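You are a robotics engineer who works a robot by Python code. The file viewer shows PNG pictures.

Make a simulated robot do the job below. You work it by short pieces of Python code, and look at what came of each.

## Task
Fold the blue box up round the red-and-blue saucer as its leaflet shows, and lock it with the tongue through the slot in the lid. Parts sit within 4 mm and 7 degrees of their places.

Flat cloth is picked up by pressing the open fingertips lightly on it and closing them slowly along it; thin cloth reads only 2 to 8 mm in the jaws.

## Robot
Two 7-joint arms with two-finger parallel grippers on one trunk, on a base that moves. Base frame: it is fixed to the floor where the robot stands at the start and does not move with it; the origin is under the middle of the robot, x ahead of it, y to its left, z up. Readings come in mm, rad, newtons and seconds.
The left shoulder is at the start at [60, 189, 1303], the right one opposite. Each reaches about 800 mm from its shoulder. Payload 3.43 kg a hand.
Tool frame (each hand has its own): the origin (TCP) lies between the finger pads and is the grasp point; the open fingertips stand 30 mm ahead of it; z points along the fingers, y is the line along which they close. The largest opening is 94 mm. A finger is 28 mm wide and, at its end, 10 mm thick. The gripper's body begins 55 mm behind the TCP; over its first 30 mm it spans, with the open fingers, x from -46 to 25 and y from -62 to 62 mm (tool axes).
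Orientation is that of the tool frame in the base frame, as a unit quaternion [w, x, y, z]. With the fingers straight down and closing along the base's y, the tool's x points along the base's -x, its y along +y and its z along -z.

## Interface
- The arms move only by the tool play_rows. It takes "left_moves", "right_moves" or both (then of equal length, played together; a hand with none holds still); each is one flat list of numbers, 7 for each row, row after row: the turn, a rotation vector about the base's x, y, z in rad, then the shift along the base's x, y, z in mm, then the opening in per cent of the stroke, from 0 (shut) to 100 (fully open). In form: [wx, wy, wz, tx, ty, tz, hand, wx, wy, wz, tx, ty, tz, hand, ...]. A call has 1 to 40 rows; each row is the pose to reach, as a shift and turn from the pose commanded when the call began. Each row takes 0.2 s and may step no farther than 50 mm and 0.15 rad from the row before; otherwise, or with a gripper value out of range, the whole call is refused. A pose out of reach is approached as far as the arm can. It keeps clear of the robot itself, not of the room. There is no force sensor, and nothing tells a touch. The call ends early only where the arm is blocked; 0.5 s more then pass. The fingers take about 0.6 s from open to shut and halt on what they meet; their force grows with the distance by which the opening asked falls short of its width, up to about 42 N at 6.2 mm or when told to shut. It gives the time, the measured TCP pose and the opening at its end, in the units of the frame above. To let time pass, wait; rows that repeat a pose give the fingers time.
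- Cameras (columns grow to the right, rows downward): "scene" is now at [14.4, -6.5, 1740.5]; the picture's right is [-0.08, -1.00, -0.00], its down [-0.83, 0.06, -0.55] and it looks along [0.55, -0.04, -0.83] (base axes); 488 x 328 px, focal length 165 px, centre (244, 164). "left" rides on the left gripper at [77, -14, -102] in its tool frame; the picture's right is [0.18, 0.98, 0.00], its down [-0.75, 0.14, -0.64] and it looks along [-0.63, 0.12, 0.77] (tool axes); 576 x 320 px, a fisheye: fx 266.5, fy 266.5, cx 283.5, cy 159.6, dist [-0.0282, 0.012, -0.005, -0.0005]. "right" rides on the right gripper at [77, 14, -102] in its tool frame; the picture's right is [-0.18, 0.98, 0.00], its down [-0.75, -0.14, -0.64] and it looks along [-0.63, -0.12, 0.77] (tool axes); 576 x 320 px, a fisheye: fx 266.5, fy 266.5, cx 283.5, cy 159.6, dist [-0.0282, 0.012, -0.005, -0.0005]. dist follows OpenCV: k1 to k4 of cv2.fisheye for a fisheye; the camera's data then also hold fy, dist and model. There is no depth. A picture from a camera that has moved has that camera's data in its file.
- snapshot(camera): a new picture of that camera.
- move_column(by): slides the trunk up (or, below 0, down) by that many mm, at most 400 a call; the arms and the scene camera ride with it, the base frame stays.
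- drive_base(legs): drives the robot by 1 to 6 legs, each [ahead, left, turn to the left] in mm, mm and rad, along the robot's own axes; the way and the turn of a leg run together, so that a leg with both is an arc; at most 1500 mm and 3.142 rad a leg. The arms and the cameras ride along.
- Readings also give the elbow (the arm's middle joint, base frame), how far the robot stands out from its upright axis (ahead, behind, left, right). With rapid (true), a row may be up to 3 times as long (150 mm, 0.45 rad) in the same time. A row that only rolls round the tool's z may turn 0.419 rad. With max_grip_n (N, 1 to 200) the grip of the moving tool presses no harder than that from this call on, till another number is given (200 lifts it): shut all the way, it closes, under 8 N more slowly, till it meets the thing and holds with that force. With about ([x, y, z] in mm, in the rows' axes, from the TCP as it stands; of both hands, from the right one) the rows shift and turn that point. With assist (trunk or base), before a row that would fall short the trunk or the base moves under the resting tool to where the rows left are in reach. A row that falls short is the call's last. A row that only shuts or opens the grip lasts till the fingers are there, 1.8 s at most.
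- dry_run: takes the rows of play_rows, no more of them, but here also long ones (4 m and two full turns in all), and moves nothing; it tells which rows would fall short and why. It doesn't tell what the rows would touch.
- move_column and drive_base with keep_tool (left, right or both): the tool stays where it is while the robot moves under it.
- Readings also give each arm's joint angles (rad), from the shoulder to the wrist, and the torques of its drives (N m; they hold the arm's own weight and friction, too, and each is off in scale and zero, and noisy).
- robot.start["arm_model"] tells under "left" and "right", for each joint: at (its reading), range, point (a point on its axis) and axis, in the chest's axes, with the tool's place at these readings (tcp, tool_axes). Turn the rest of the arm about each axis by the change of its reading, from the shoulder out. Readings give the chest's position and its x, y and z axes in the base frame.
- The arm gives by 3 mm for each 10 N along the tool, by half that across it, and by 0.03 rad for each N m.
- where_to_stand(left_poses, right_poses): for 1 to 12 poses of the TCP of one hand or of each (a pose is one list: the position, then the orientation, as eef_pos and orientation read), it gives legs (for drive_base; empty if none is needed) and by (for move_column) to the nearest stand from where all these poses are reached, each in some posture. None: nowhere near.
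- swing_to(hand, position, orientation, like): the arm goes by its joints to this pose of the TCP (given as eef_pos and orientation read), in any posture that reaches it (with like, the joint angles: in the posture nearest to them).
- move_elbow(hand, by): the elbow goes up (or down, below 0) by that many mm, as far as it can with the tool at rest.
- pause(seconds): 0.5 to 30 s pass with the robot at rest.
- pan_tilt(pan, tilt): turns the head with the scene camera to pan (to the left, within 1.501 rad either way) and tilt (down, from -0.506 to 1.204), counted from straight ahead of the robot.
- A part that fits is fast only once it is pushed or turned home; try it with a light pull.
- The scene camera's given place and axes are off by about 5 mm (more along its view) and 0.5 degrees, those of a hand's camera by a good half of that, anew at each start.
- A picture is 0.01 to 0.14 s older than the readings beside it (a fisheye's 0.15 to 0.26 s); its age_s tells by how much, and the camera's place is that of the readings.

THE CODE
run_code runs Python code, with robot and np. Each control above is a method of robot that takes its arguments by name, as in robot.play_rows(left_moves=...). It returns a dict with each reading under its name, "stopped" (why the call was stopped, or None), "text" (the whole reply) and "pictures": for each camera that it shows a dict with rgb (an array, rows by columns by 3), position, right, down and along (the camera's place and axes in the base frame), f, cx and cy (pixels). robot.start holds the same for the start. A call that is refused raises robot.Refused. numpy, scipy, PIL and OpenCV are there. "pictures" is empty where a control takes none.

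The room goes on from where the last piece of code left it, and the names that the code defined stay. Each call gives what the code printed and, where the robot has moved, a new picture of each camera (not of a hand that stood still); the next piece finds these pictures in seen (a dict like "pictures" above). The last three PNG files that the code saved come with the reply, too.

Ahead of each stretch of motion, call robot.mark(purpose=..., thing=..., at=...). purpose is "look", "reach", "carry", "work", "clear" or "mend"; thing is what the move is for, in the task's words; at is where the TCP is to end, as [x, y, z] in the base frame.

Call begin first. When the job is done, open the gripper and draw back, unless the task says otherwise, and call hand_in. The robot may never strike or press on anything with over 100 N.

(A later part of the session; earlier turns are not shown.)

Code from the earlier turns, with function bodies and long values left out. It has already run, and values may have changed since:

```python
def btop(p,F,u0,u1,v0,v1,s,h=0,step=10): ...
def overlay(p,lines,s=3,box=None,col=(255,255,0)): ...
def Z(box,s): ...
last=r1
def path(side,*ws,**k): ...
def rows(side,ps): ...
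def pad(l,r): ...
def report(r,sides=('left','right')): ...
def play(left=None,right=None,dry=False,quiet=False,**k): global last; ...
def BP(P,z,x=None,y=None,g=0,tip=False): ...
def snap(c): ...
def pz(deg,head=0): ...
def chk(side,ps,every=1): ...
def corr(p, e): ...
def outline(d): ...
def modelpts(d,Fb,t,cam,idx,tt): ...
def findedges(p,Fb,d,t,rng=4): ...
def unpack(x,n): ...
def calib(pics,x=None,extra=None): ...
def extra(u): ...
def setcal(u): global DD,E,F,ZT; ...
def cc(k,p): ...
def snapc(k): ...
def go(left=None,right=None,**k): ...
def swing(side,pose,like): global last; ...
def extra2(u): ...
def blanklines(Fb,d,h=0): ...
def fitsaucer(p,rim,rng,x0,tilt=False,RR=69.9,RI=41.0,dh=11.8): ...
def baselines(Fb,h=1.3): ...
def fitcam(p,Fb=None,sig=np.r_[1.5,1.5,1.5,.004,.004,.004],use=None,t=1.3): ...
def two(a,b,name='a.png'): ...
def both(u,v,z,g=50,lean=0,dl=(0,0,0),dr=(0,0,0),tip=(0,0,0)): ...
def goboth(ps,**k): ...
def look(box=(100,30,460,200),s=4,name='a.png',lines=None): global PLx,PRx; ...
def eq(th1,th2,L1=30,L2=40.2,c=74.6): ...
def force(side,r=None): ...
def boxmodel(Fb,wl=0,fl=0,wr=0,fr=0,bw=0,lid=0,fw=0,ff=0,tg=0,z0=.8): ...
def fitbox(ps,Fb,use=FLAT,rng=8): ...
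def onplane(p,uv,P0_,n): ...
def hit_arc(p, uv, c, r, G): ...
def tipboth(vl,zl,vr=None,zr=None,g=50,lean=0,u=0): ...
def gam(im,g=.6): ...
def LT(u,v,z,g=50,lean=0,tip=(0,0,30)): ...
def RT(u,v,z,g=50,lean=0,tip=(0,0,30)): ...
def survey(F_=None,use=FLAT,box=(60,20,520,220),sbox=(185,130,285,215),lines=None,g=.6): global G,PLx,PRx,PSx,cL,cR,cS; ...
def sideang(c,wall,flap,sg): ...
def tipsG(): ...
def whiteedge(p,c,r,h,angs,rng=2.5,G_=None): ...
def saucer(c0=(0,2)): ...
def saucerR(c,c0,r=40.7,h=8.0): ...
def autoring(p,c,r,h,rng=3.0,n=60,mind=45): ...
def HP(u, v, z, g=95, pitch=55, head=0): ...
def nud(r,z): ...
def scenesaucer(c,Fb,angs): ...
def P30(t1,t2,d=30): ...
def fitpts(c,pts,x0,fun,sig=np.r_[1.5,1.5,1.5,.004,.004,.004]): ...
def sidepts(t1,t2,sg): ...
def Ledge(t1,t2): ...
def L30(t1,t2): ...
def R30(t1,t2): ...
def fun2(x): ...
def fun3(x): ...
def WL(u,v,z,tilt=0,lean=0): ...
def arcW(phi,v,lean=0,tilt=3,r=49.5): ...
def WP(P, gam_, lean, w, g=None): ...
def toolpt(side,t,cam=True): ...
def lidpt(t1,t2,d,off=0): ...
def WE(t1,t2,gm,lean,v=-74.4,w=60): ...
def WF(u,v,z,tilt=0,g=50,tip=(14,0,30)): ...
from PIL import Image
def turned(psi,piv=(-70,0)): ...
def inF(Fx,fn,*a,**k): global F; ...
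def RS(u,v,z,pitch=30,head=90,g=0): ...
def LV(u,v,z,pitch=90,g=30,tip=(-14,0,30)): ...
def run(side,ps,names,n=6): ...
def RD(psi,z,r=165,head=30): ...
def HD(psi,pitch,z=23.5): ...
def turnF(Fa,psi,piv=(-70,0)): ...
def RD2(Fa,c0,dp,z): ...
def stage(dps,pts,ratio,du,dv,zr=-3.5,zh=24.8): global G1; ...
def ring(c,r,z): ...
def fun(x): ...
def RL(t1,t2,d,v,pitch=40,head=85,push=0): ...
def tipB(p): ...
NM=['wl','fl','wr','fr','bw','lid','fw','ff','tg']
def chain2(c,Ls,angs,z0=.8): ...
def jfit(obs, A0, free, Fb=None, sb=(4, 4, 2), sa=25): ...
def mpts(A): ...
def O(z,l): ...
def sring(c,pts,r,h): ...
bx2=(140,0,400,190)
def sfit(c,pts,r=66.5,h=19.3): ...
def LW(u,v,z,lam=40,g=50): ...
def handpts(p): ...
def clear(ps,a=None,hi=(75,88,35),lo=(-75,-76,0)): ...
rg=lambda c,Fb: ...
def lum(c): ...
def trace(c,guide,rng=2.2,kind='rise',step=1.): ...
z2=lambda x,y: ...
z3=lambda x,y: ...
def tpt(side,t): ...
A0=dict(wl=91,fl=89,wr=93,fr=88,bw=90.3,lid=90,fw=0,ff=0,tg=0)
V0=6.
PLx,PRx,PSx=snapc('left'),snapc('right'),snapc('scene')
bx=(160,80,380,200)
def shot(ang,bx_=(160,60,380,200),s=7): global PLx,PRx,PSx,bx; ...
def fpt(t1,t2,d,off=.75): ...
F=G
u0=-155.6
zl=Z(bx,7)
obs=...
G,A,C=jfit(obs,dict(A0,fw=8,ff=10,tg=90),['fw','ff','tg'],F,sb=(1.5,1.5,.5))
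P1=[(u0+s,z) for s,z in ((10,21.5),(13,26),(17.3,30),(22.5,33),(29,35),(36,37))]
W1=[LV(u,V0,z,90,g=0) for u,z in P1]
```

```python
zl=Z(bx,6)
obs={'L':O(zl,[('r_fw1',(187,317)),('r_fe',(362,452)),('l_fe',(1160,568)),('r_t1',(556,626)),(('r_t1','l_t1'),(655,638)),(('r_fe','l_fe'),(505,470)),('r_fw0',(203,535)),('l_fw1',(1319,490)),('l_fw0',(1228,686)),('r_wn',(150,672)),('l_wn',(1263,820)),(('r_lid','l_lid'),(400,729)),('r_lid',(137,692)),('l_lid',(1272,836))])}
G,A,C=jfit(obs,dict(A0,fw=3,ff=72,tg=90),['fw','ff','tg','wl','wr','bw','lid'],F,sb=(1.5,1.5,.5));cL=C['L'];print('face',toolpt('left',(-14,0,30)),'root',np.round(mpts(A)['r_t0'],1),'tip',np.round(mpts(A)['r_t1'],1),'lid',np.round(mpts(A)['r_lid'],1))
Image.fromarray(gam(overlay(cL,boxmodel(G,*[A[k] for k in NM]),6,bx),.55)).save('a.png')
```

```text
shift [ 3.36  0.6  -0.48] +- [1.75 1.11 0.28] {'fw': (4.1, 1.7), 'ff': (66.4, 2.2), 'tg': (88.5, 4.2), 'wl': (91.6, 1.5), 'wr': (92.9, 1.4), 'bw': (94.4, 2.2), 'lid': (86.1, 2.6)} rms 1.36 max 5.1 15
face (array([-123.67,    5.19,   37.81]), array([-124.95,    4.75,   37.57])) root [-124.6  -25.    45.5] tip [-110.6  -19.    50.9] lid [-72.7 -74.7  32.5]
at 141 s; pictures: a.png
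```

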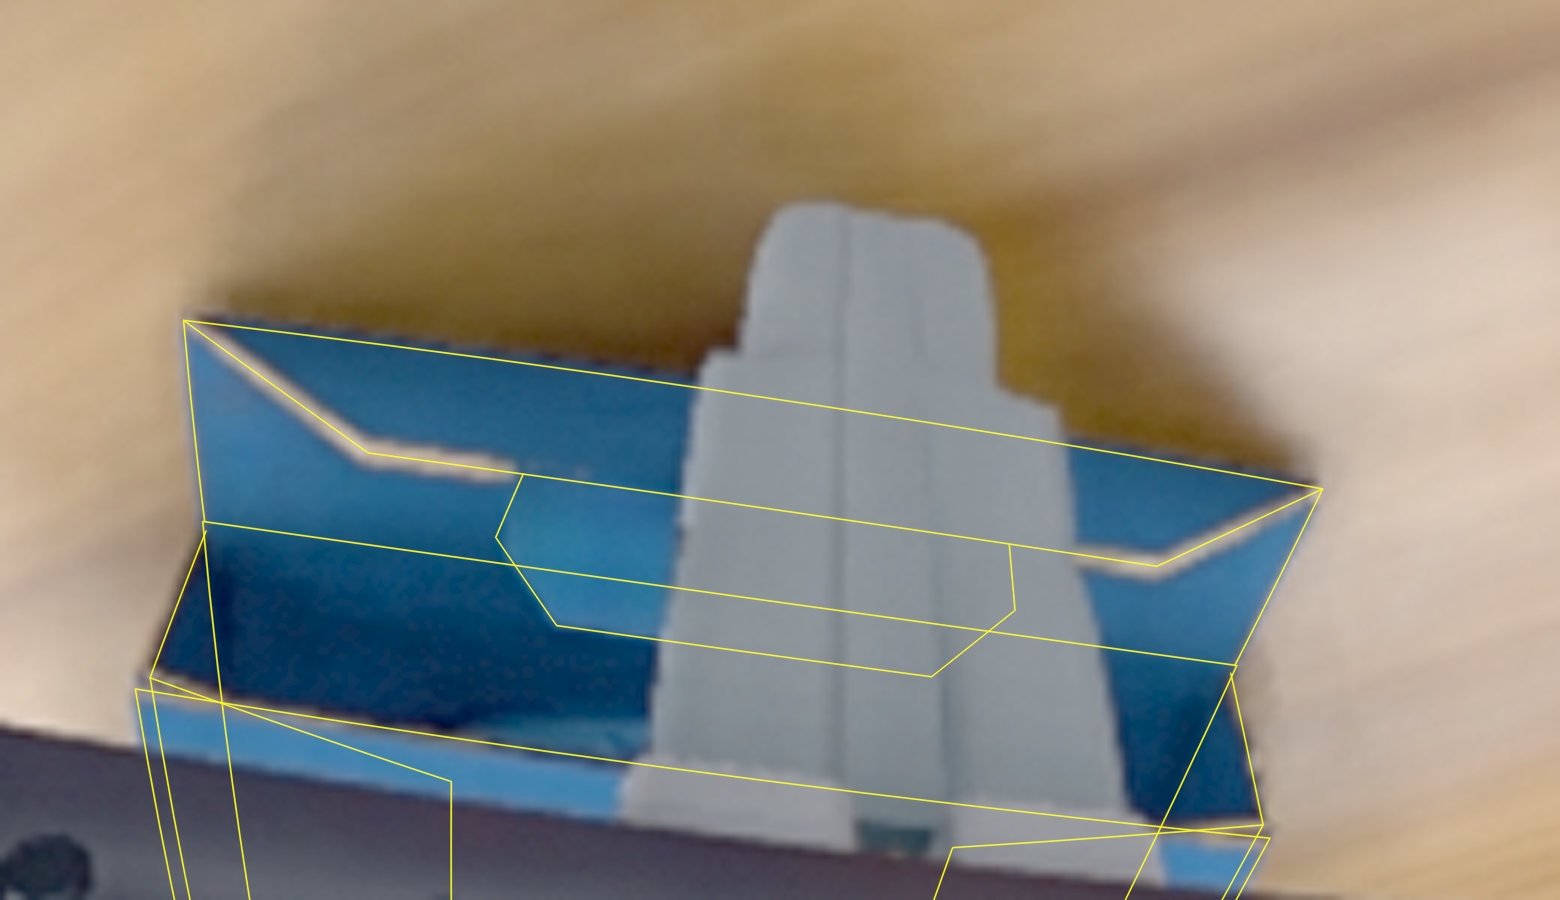

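```python
F=G
P2=[(-118.5,39)]+[fpt(a,b,35) for a,b in ((11,75),(22,73),(35,70),(48,68),(60,67),(70,66),(79,66))]
W2=[LV(u,V0,z,90,g=0) for u,z in P2]
r=go(W2)
def shot2(ang,bx_=(120,20,440,215),s=5,bxr=(150,0,400,130),sr=6):
    global PLx,PRx,PSx,bx,bx2
    PLx,PRx,PSx=snapc('left'),snapc('right'),snapc('scene');bx=bx_;bx2=bxr
    print('face',tpt('left',(-14,0,30)))
    Image.fromarray(gam(overlay(PLx,[],s,bx),.55)).save('a.png')
    Image.fromarray(gam(overlay(PRx,[],sr,bxr),.6)).save('b.png')
    Image.fromarray(gam(overlay(PSx,[],12,(195,145,275,215)),.7)).save('c.png')
shot2((79,66,90))
```

```text
left box [-65.65   6.51  87.12] err [1.73 0.51 1.56] rot err deg [0.4 0.  0. ] w 0.0 q [-0.415, 0.965, -0.094, 1.977, -0.024, 0.291, -0.136] tq [0.33, -13.04, -7.76, -1.59, -0.04, -0.13, -0.12]
face [-51.67   6.71  57.1 ]
at 143 s; pictures: scene, left, a.png, b.png, c.png
```

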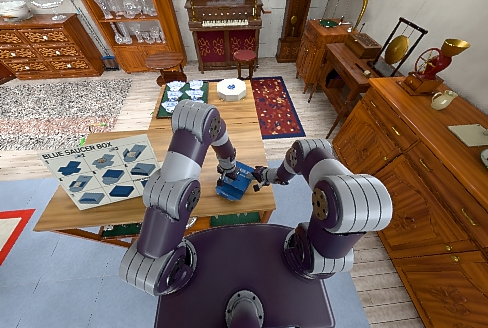

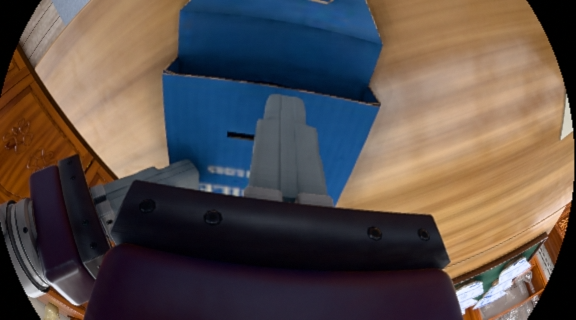

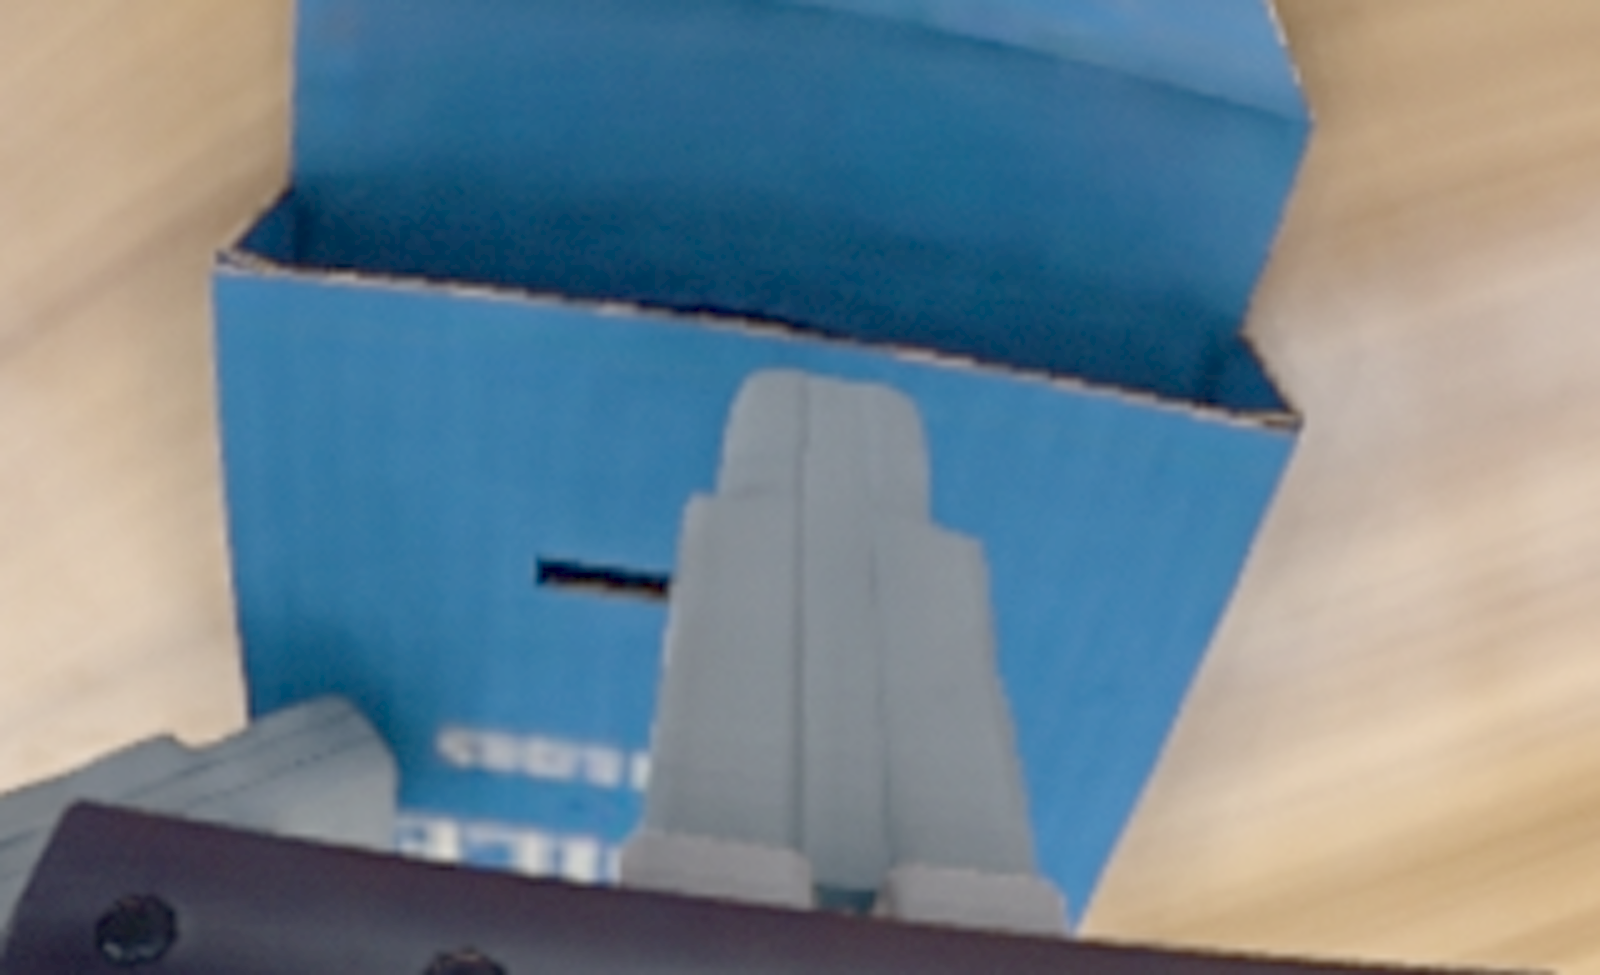

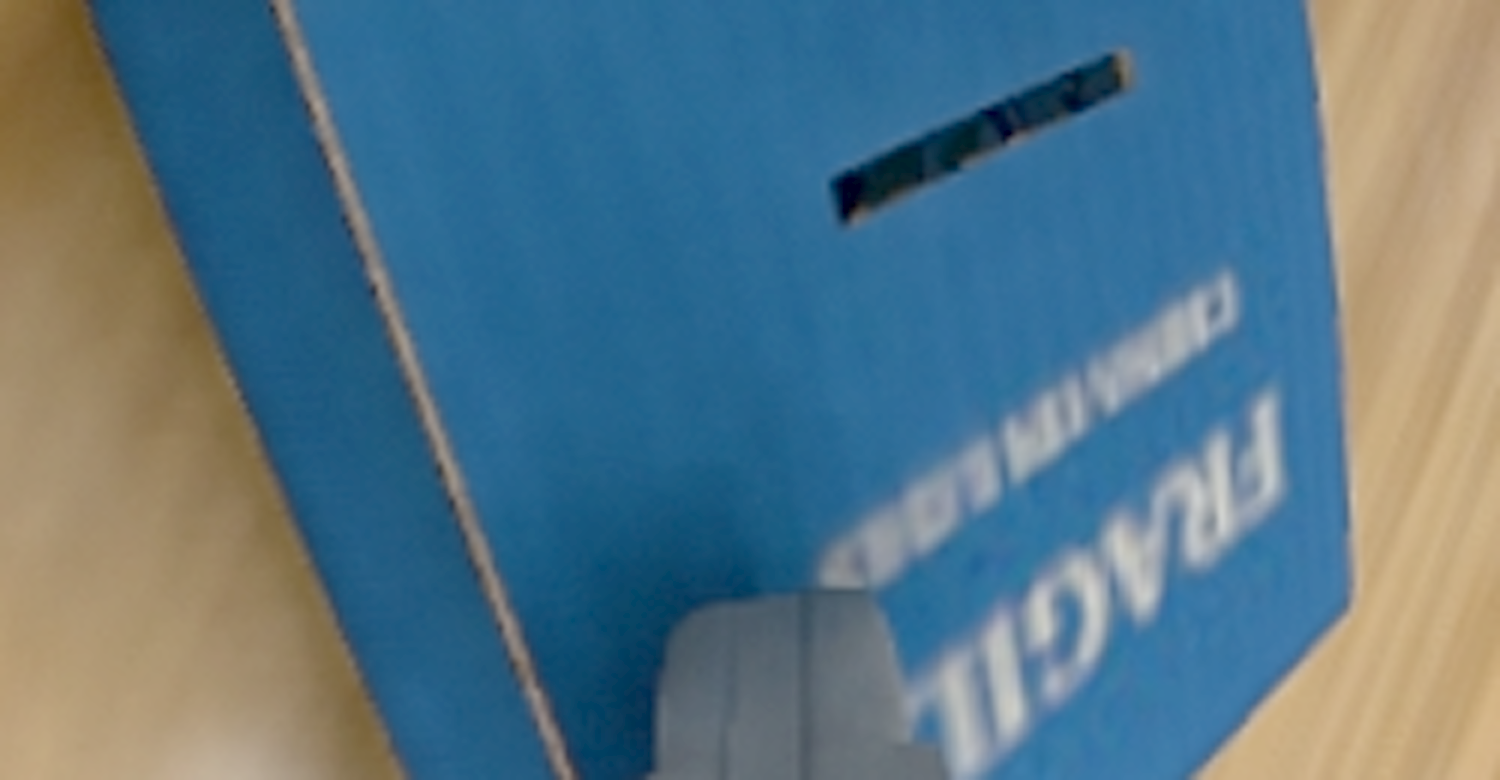

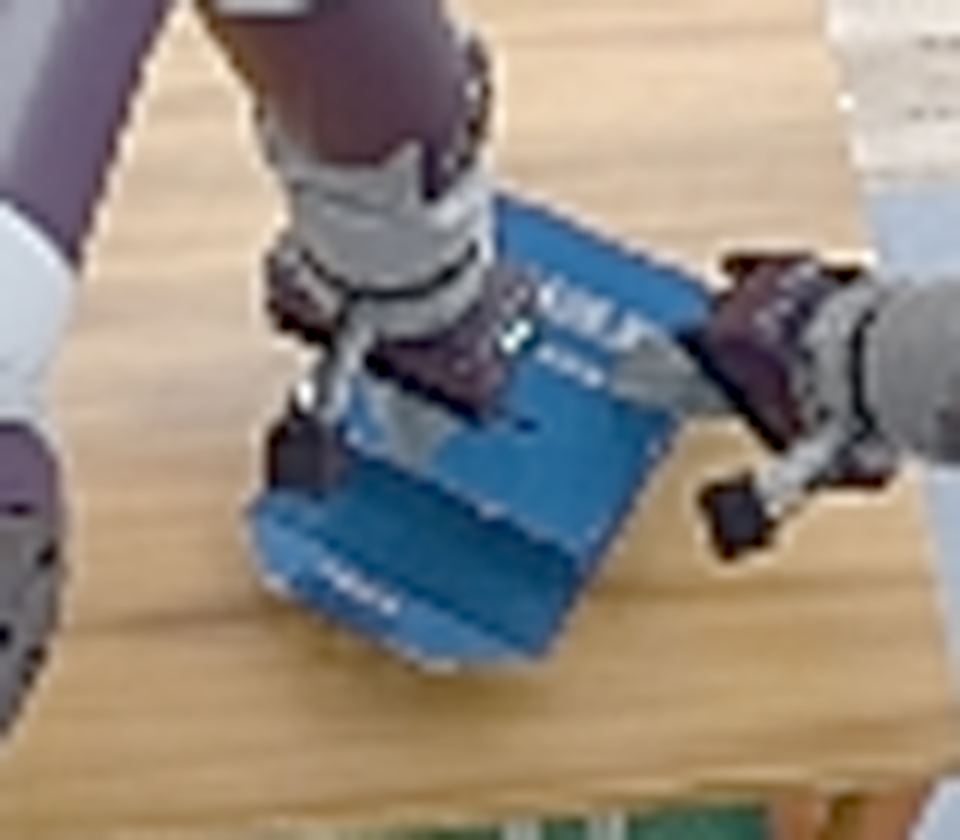

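```python
bx=(140,0,420,215);Image.fromarray(gam(overlay(PLx,[],5,bx),.55)).save('a.png')
Image.fromarray(btop(PSx,F,-180,100,-130,130,4,h=0,step=10)).save('b.png')
```

```text
at 143 s; pictures: a.png, b.png
```

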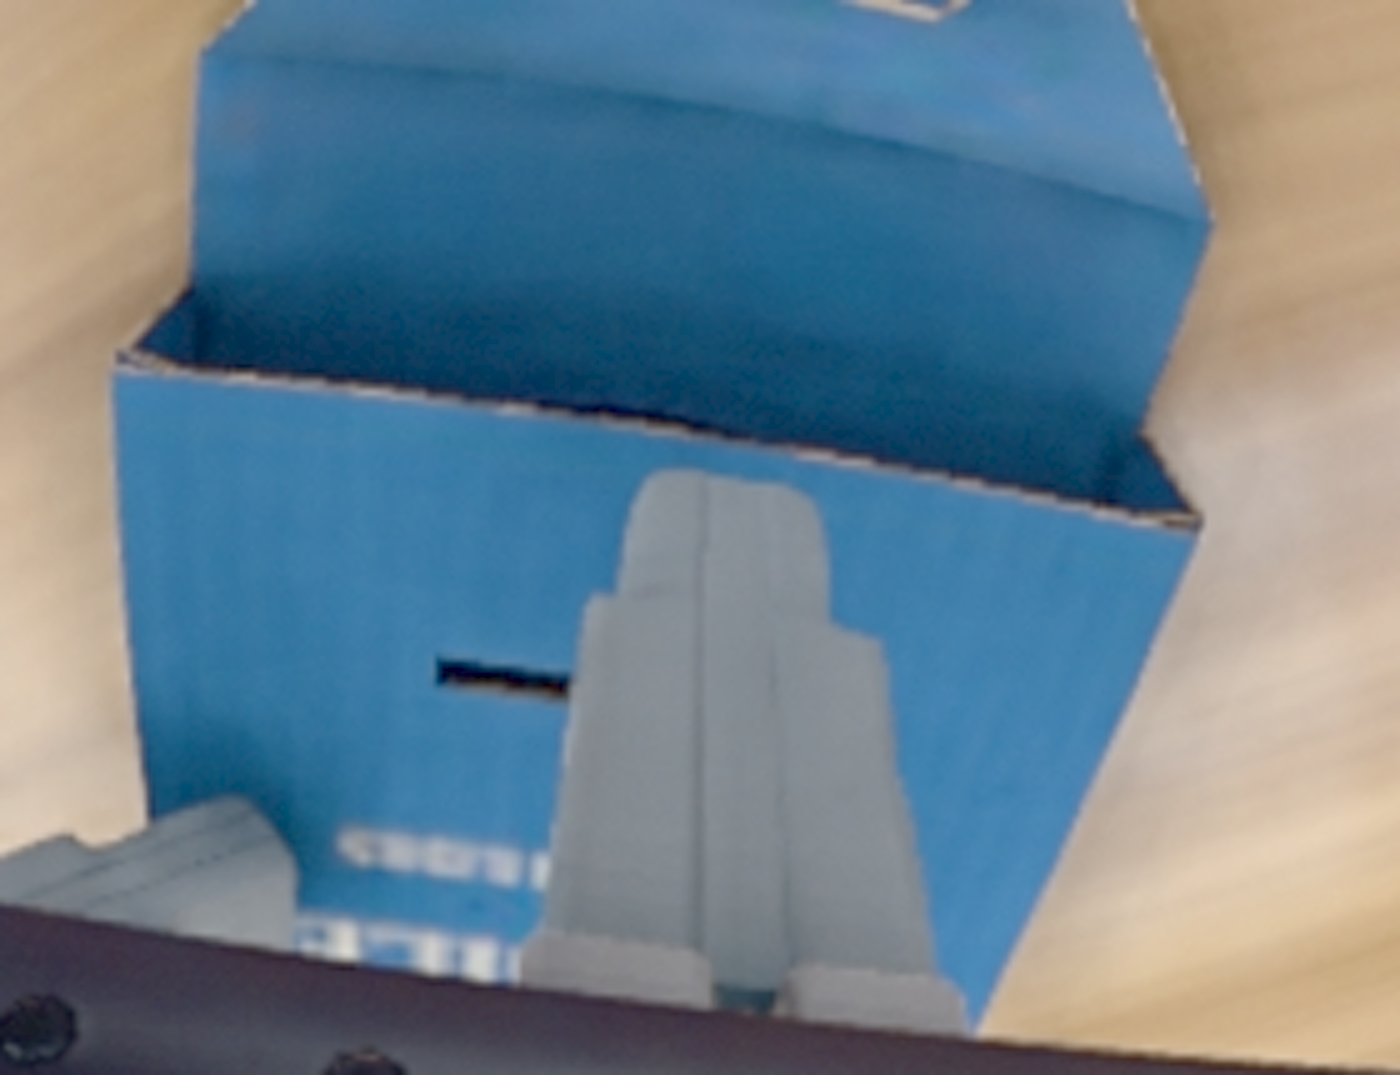

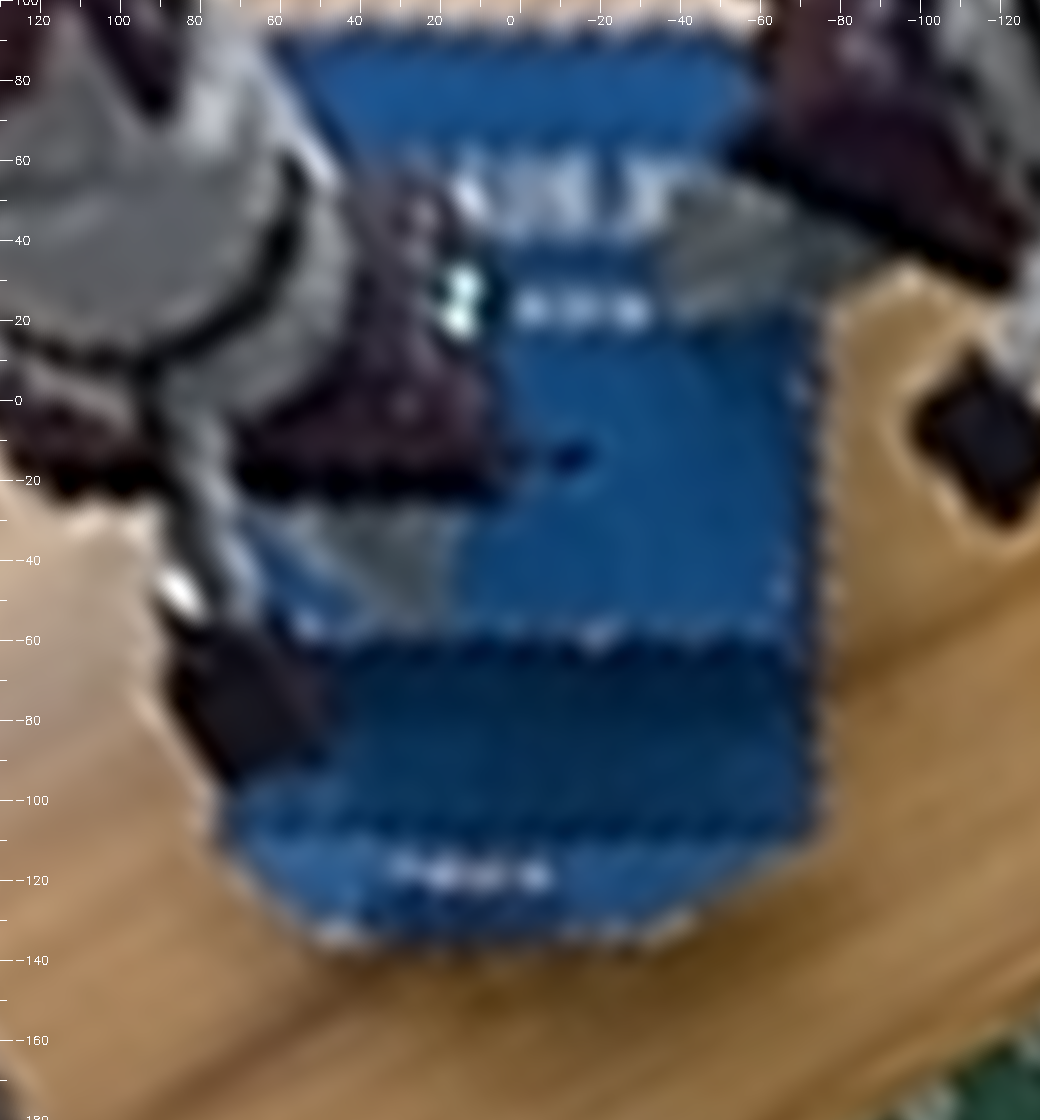

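```python
import inspect
print({k:last[k] for k in last if k not in('text','pictures')})
PLx,PRx,PSx=snapc('left'),snapc('right'),snapc('scene')
Image.fromarray(gam(overlay(PLx,[],2),.55)).save('a.png')
Image.fromarray(gam(overlay(PRx,[],2),.6)).save('b.png')
Image.fromarray(gam(overlay(PSx,[],8,(175,125,305,225)),.7)).save('c.png')
```

```text
{'stopped': None, 'time': 143.2, 'left_eef_pos': [480.8, -109.1, 906.6], 'left_orientation': [0.001, 0.43, 0.903, 0.003], 'left_gripper_width': 0.0, 'left_joint angles': [-0.415, 0.965, -0.094, 1.977, -0.024, 0.291, -0.136], 'left_joint torques': [0.33, -13.04, -7.76, -1.59, -0.04, -0.13, -0.12], 'left_elbow': [394.5, -35.4, 1362.2], 'right_eef_pos': [465.6, -221.0, 878.7], 'right_orientation': [0.184, 0.419, 0.817, 0.351], 'right_gripper_width': 0.0, 'right_joint angles': [0.024, 0.305, 1.484, 1.143, 1.997, 0.712, -1.316], 'right_joint torques': [-0.51, -0.86, -1.09, 1.23, -0.76, -1.97, -0.04], 'right_elbow': [259.8, -274.2, 1279.4], "left joints allow a turn about the tool's z of": [2.793, -3.142], 'trunk travel left (down, up)': [-766.0, 224.0], 'robot x, y, heading': [72.6, -8.5, -0.31], 'stands out': [465.0, 264.0, 275.0, 266.0], 'chest position': [77.2, -12.5, 1194.3], 'chest axes': [[0.9504, -0.311, -0.0004], [0.311, 0.9504, 0.0004], [0.0002, -0.0005, 1.0]], 'head pan, tilt': [-0.077, 0.983]}
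at 143 s; pictures: a.png, b.png, c.png
```

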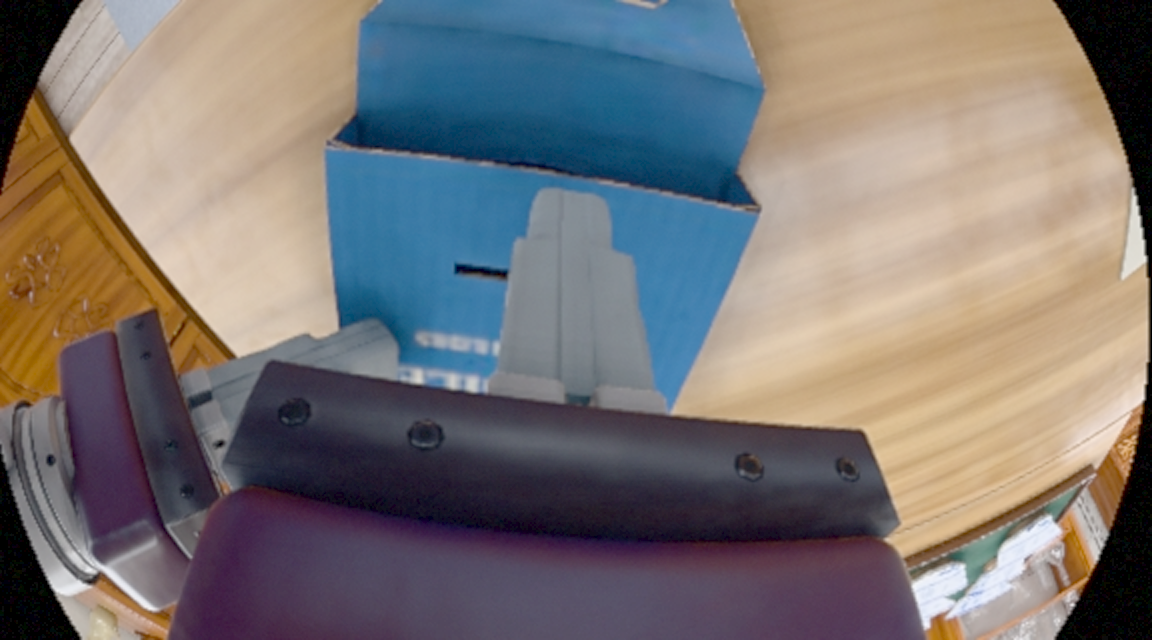

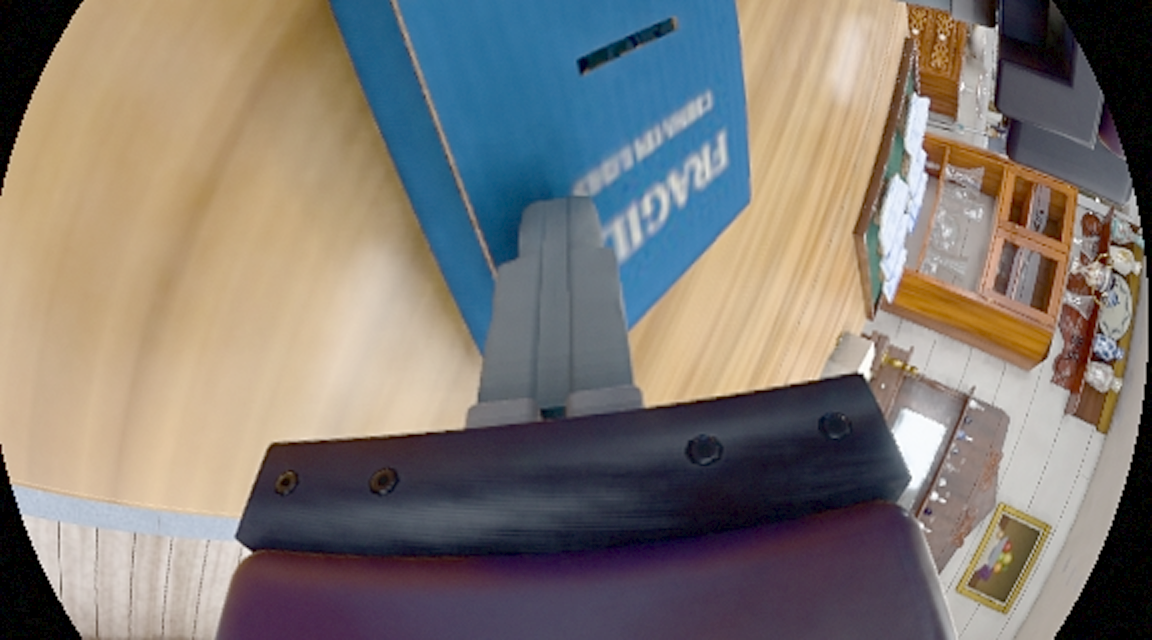

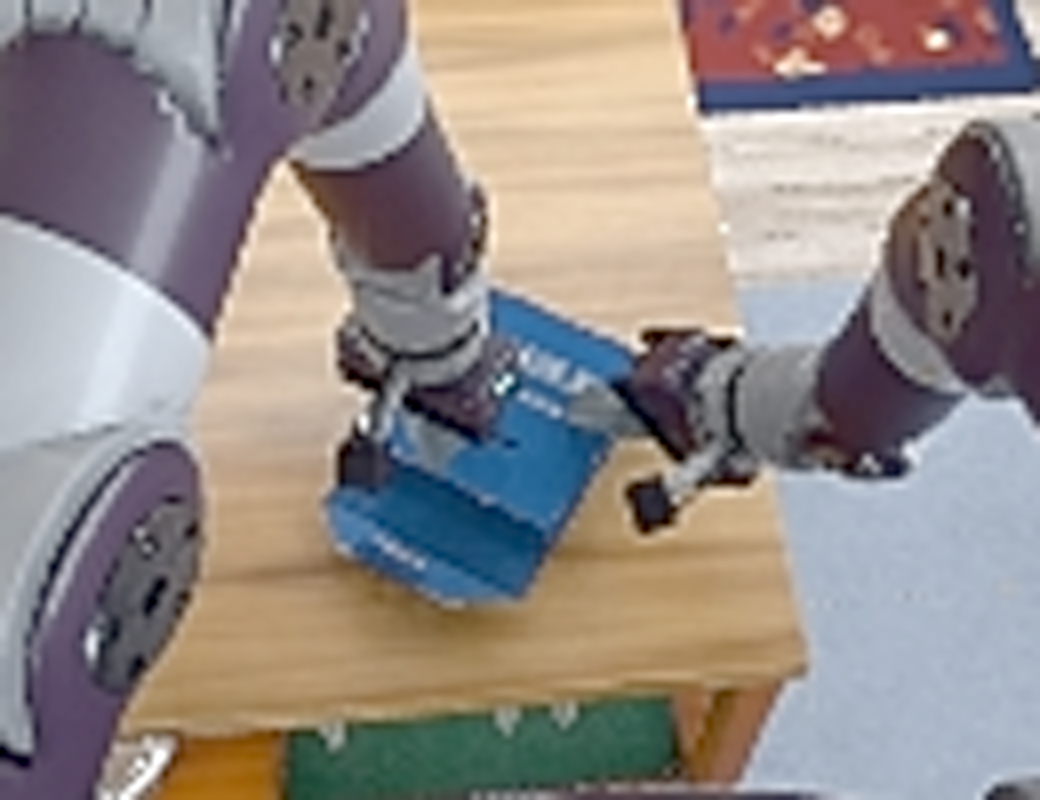

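```python
z=Z((140,0,420,215),5)
obsL=O(z,[('r_fw1',(203,47)),('l_fw1',(1212,220)),('r_bn',(190,288)),('l_bn',(1143,432)),('r_lid',(114,370)),('l_lid',(1199,530)),('l_t1',(938,15)),(('l_fw1','l_fe'),(1128,3)),(('r_fw1','r_fe'),(252,3)),('r_slot',(436,673))])
A0=dict(wl=91.6,fl=89,wr=92.9,fr=86,bw=91,lid=89,fw=3,ff=40,tg=90)
print(A if 'A' in globals() else None)
G,A,C=jfit({'L':obsL},A0,['fw','ff','tg','lid'],F,sb=(2,2,1))
ln=boxmodel(G,A['wl'],A['fl'],A['wr'],A['fr'],A['bw'],A['lid'],A['fw'],A['ff'],A['tg'])
Image.fromarray(gam(overlay(C['L'],ln,5,(140,0,420,215)),.55)).save('a.png')
Image.fromarray(gam(overlay(PLx,[],10,(260,0,400,70)),.55)).save('b.png')
Image.fromarray(gam(overlay(PSx,ln,12,(195,145,275,215)),.7)).save('c.png')
print({k:np.round(v,1) for k,v in mpts(A).items() if k.startswith('l_')})
```

```text
{'wl': np.float64(91.6081244747746), 'fl': 89, 'wr': np.float64(92.8848240156193), 'fr': 88, 'bw': np.float64(94.40362801195825), 'lid': np.float64(86.08853587560492), 'fw': np.float64(4.051478439910985), 'ff': np.float64(66.39781189159338), 'tg': np.float64(88.45239622556117)}
shift [-1.55  0.88 -0.07] +- [1.26 1.24 0.26] {'fw': (-4.5, 1.9), 'ff': (47.8, 2.6), 'tg': (91.0, 6.8), 'lid': (90.6, 0.5)} rms 0.74 max 1.8 11
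{'l_wn': array([-73.4,  73.8,  30.8]), 'l_wf': array([73.4, 73.8, 30.8]), 'l_fn': array([-62. ,  33.6,  30.4]), 'l_ff': array([62. , 33.6, 30.4]), 'l_bn': array([-73.4,  74.7,   0.8]), 'l_bf': array([73.4, 74.7,  0.8]), 'l_bw0': array([75. , 74.7,  0.8]), 'l_bw1': array([74.4, 74.7, 33.8]), 'l_lid': array([-70.7,  74.7,  29.8]), 'l_slot': array([-28.8,  27. ,  31. ]), 'l_fw0': array([-75. ,  74.7,   0.8]), 'l_fw1': array([-109.6,   74.7,   -1.9]), 'l_fe': array([-142.2,   39.5,   28.8]), 'l_t0': array([-142.2,   25. ,   28.8]), 'l_t1': array([-131.7,   19. ,   39.5])}
at 143 s; pictures: a.png, b.png, c.png
```

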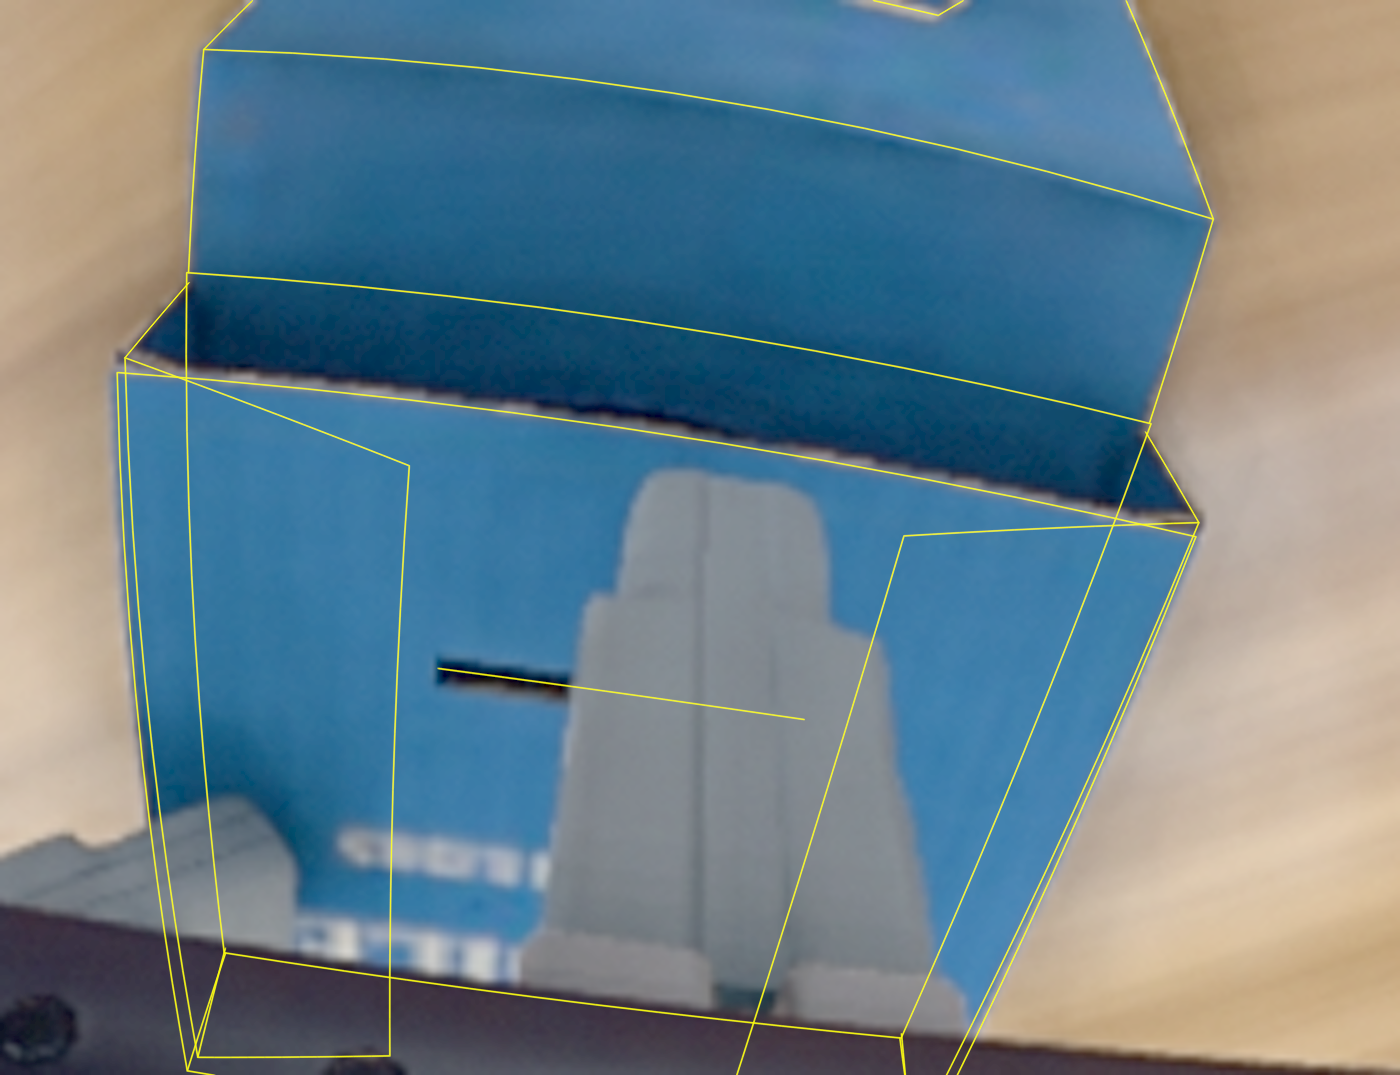

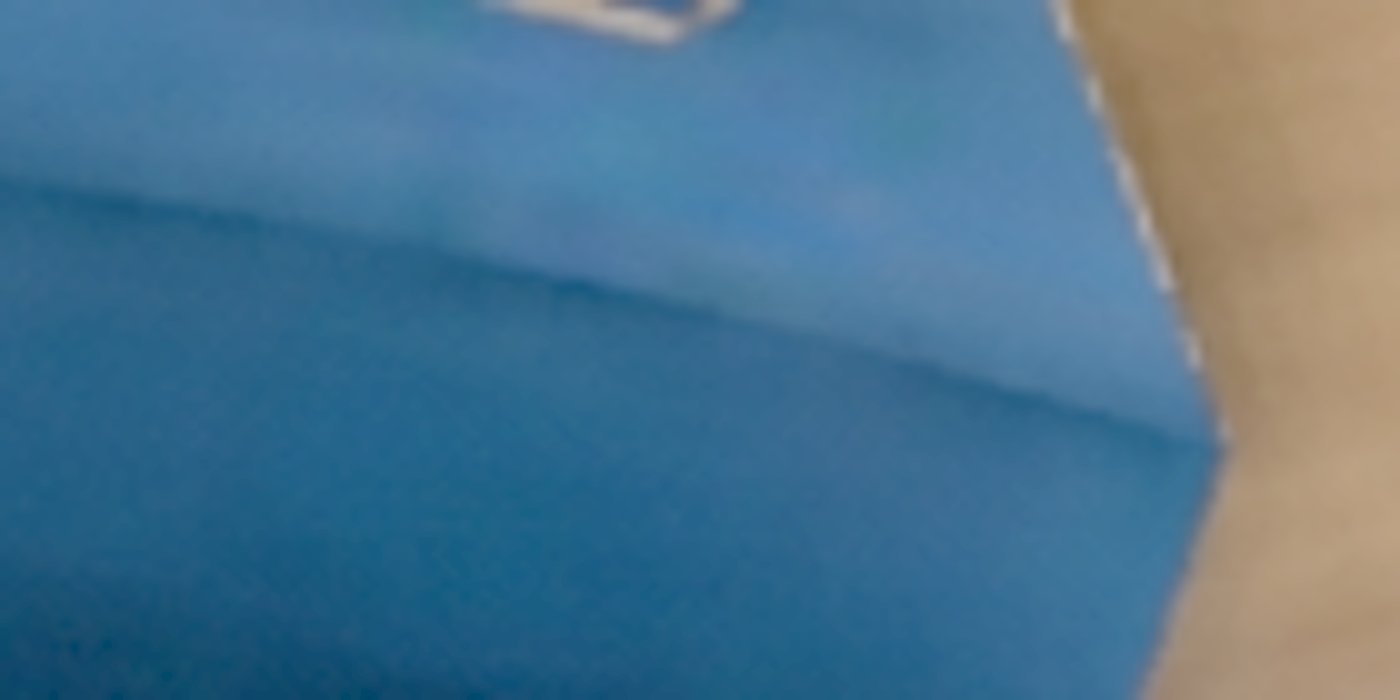

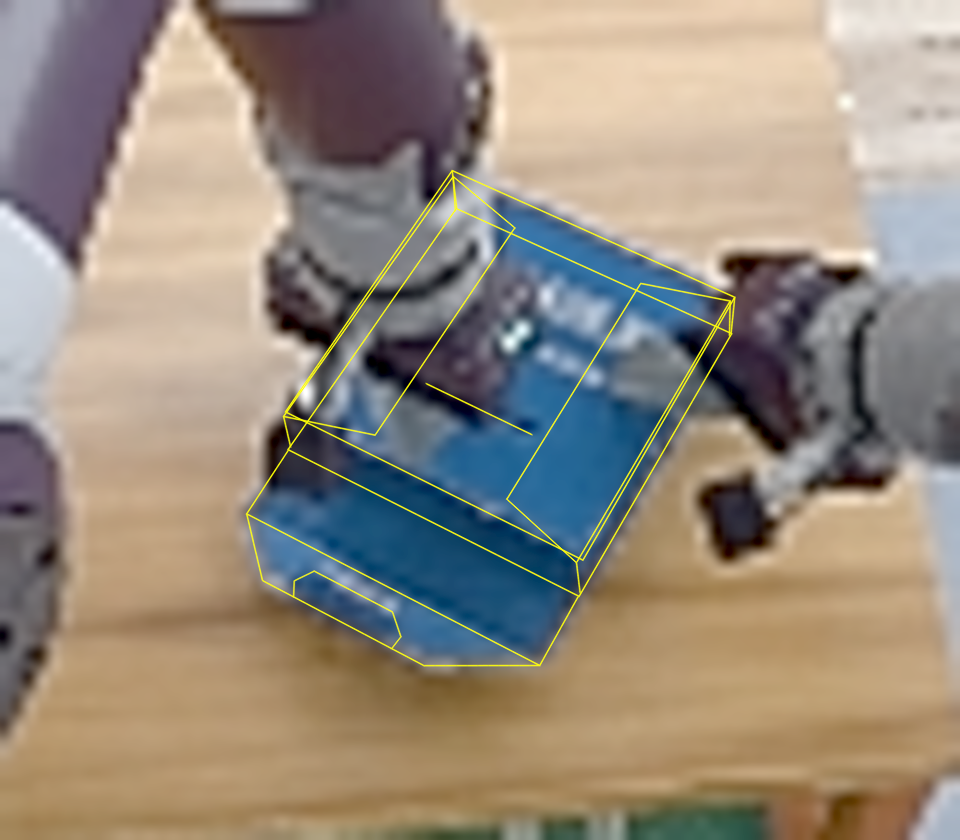

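```python
L=lambda u,z:LV(u,V0,z,90,g=0)
print(V0)
p1=path('left',L(-128,56),mm=28)+[L(-143,52),L(-151,40),L(-152,24),L(-150,12),L(-146,8)]
p2=[L(-140,9),L(-134,12),L(-128,15),L(-122,18),L(-116,21),L(-111,24),L(-107,27)]
chk('left',p1+p2,3)
robot.mark(purpose='mend',thing='front flap of the blue box',at=[float(x) for x in p2[-1][0]])
go(left=p1+p2)
shot((20,70,90),(120,20,440,215),5)
```

```text
6.0
left 0 0.0 [-0.41, 0.93, -0.06, 2.06, 0.0, 0.22, -0.17]
left 3 0.0 [-0.37, 0.85, 0.02, 2.27, -0.01, 0.01, -0.2]
left 6 0.0 [-0.37, 0.96, 0.06, 2.22, 0.0, -0.1, -0.21]
left 9 0.0 [-0.38, 0.98, 0.04, 2.17, 0.0, -0.04, -0.2]
left 12 0.0 [-0.39, 0.97, 0.01, 2.13, -0.0, 0.03, -0.19]
left 14 0.0 [-0.39, 0.96, -0.01, 2.11, -0.0, 0.07, -0.18]
left box [-122.57    7.62   57.92] err [-1.57  1.62  0.92] rot err deg [ 0.3  0.1 -0.1] w 0.0 q [-0.387, 0.798, 0.281, 1.967, -0.075, 0.098, -0.112] tq [0.26, -11.8, -9.16, -2.47, 0.0, -0.75, -0.08]
face [-108.65    7.75   27.88]
at 147 s; pictures: scene, left, a.png, c.png
```

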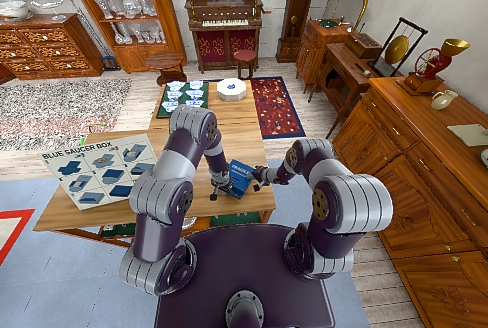

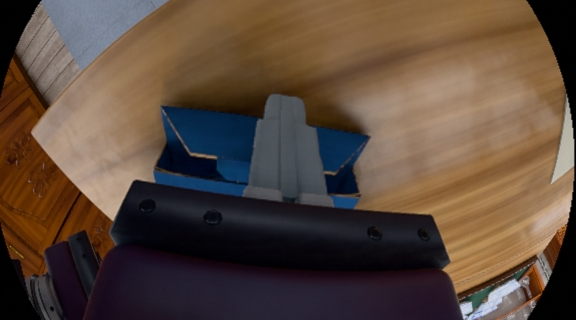

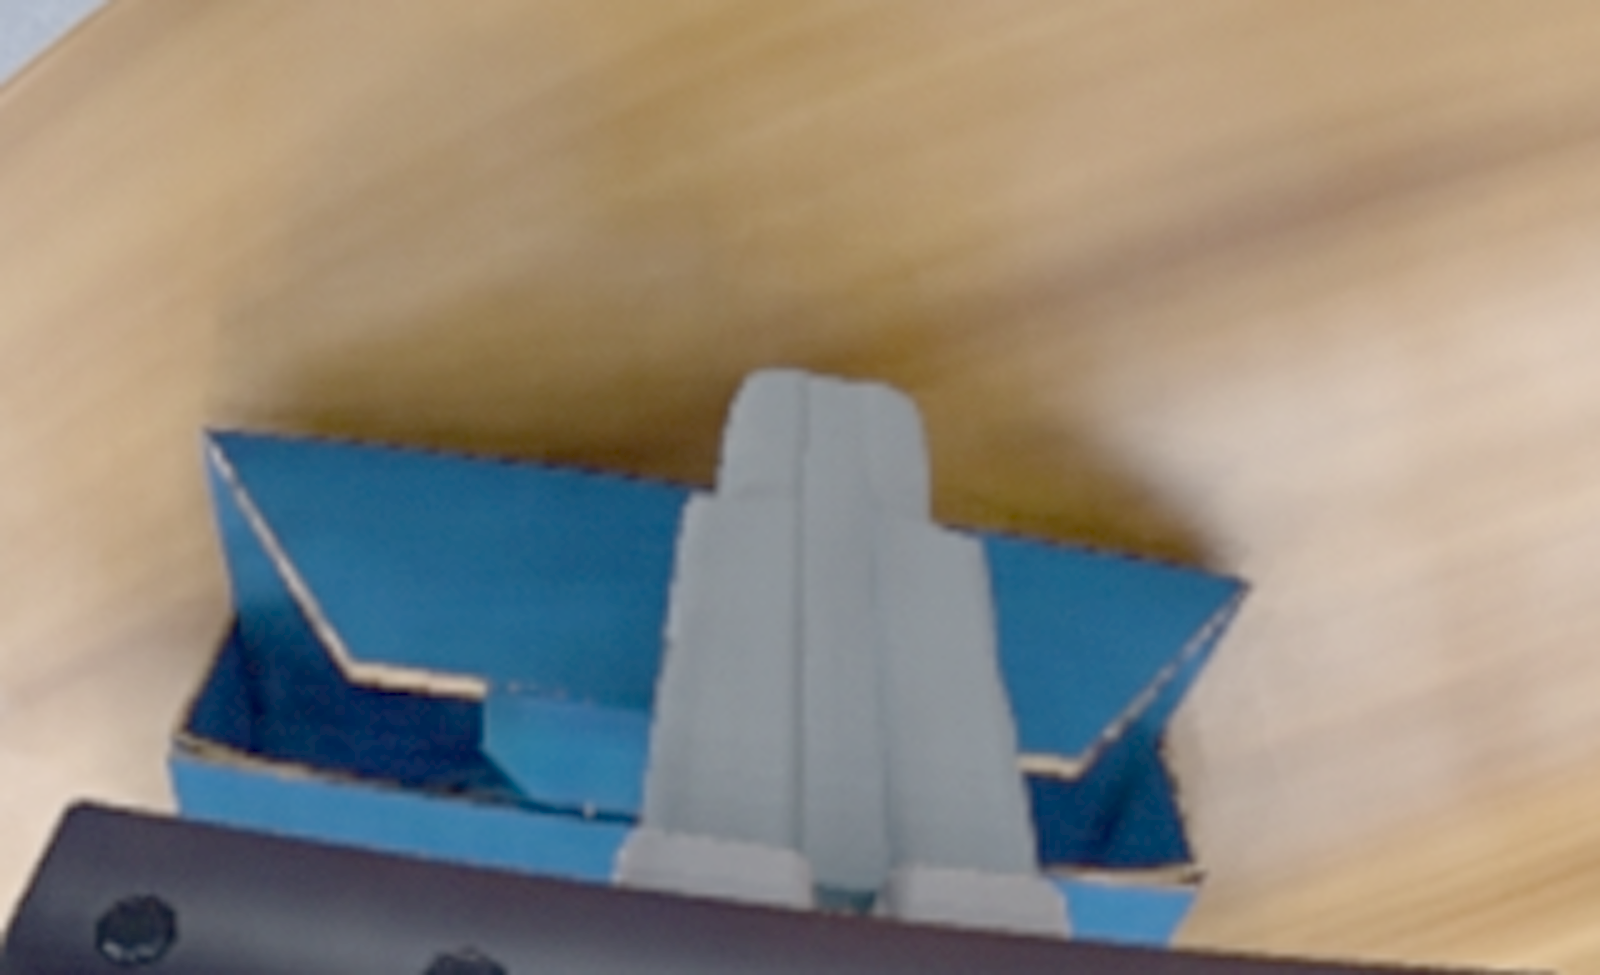

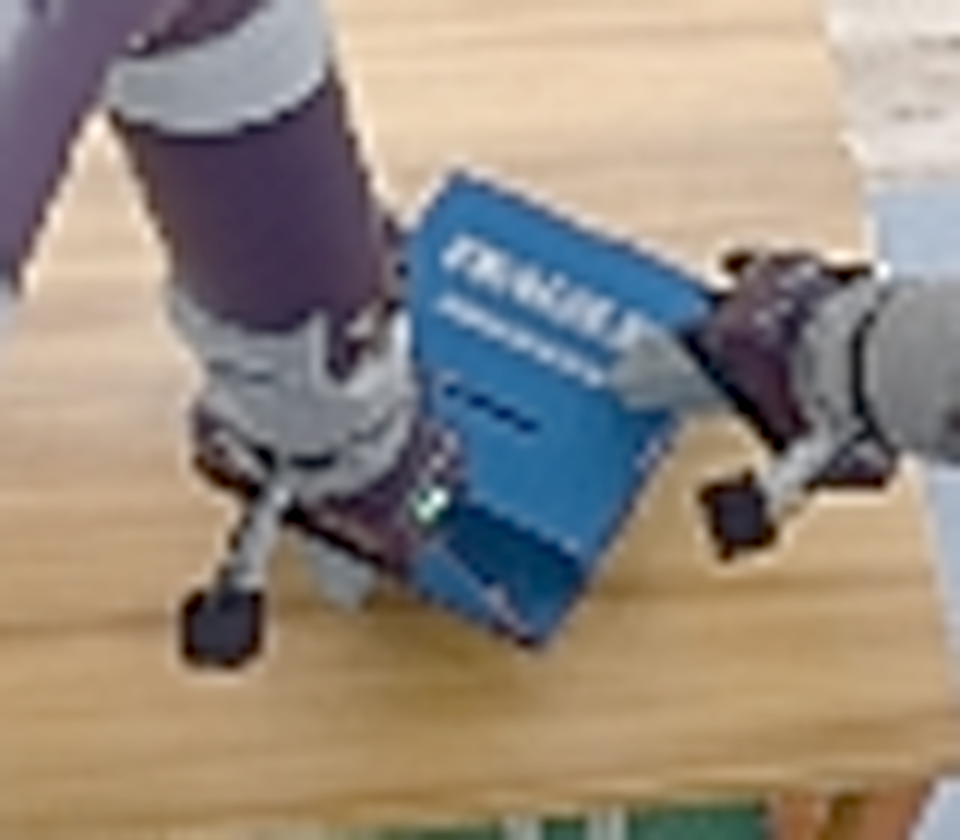

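```python
z=Z(bx,5)
obsL=O(z,[('r_fw1',(207,432)),('l_fw1',(1249,583)),('r_fe',(348,672)),('l_fe',(1078,770)),('r_t0',(487,686)),('r_bn',(236,618)),('l_bn',(1163,738)),('r_lid',(170,757)),('l_lid',(1205,882)),('r_t1',(530,800))])
A0=dict(wl=91.6,fl=89,wr=92.9,fr=86,bw=91,lid=89,fw=15,ff=70,tg=90)
G,A,C=jfit({'L':obsL},A0,['fw','ff','tg'],F,sb=(2,2,1))
ln=boxmodel(G,A['wl'],A['fl'],A['wr'],A['fr'],A['bw'],A['lid'],A['fw'],A['ff'],A['tg'])
Image.fromarray(gam(overlay(C['L'],ln,5,bx),.55)).save('a.png')
print({k:np.round(v,1) for k,v in mpts(A).items() if k.startswith('l_')})
print(G.B(F.W(tpt('left',(-14,0,30)))))
```

```text
shift [-0.37  0.05  0.09] +- [1.19 1.17 0.29] {'fw': (12.4, 1.6), 'ff': (77.0, 2.0), 'tg': (87.9, 2.7)} rms 1.49 max 3.7 11
{'l_wn': array([-73.4,  73.8,  30.8]), 'l_wf': array([73.4, 73.8, 30.8]), 'l_fn': array([-62. ,  33.6,  30.4]), 'l_ff': array([62. , 33.6, 30.4]), 'l_bn': array([-73.4,  74.7,   0.8]), 'l_bf': array([73.4, 74.7,  0.8]), 'l_bw0': array([75. , 74.7,  0.8]), 'l_bw1': array([74.4, 74.7, 33.8]), 'l_lid': array([-70.8,  74.7,  33.8]), 'l_slot': array([-28.9,  27. ,  33.8]), 'l_fw0': array([-75. ,  74.7,   0.8]), 'l_fw1': array([-108.9,   74.7,    8.3]), 'l_fe': array([-109.4,   39.5,   53.1]), 'l_t0': array([-109.4,   25. ,   53.1]), 'l_t1': array([-94.4,  19. ,  53.8])}
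[-108.26    7.86   27.88]
at 147 s; pictures: a.png
```

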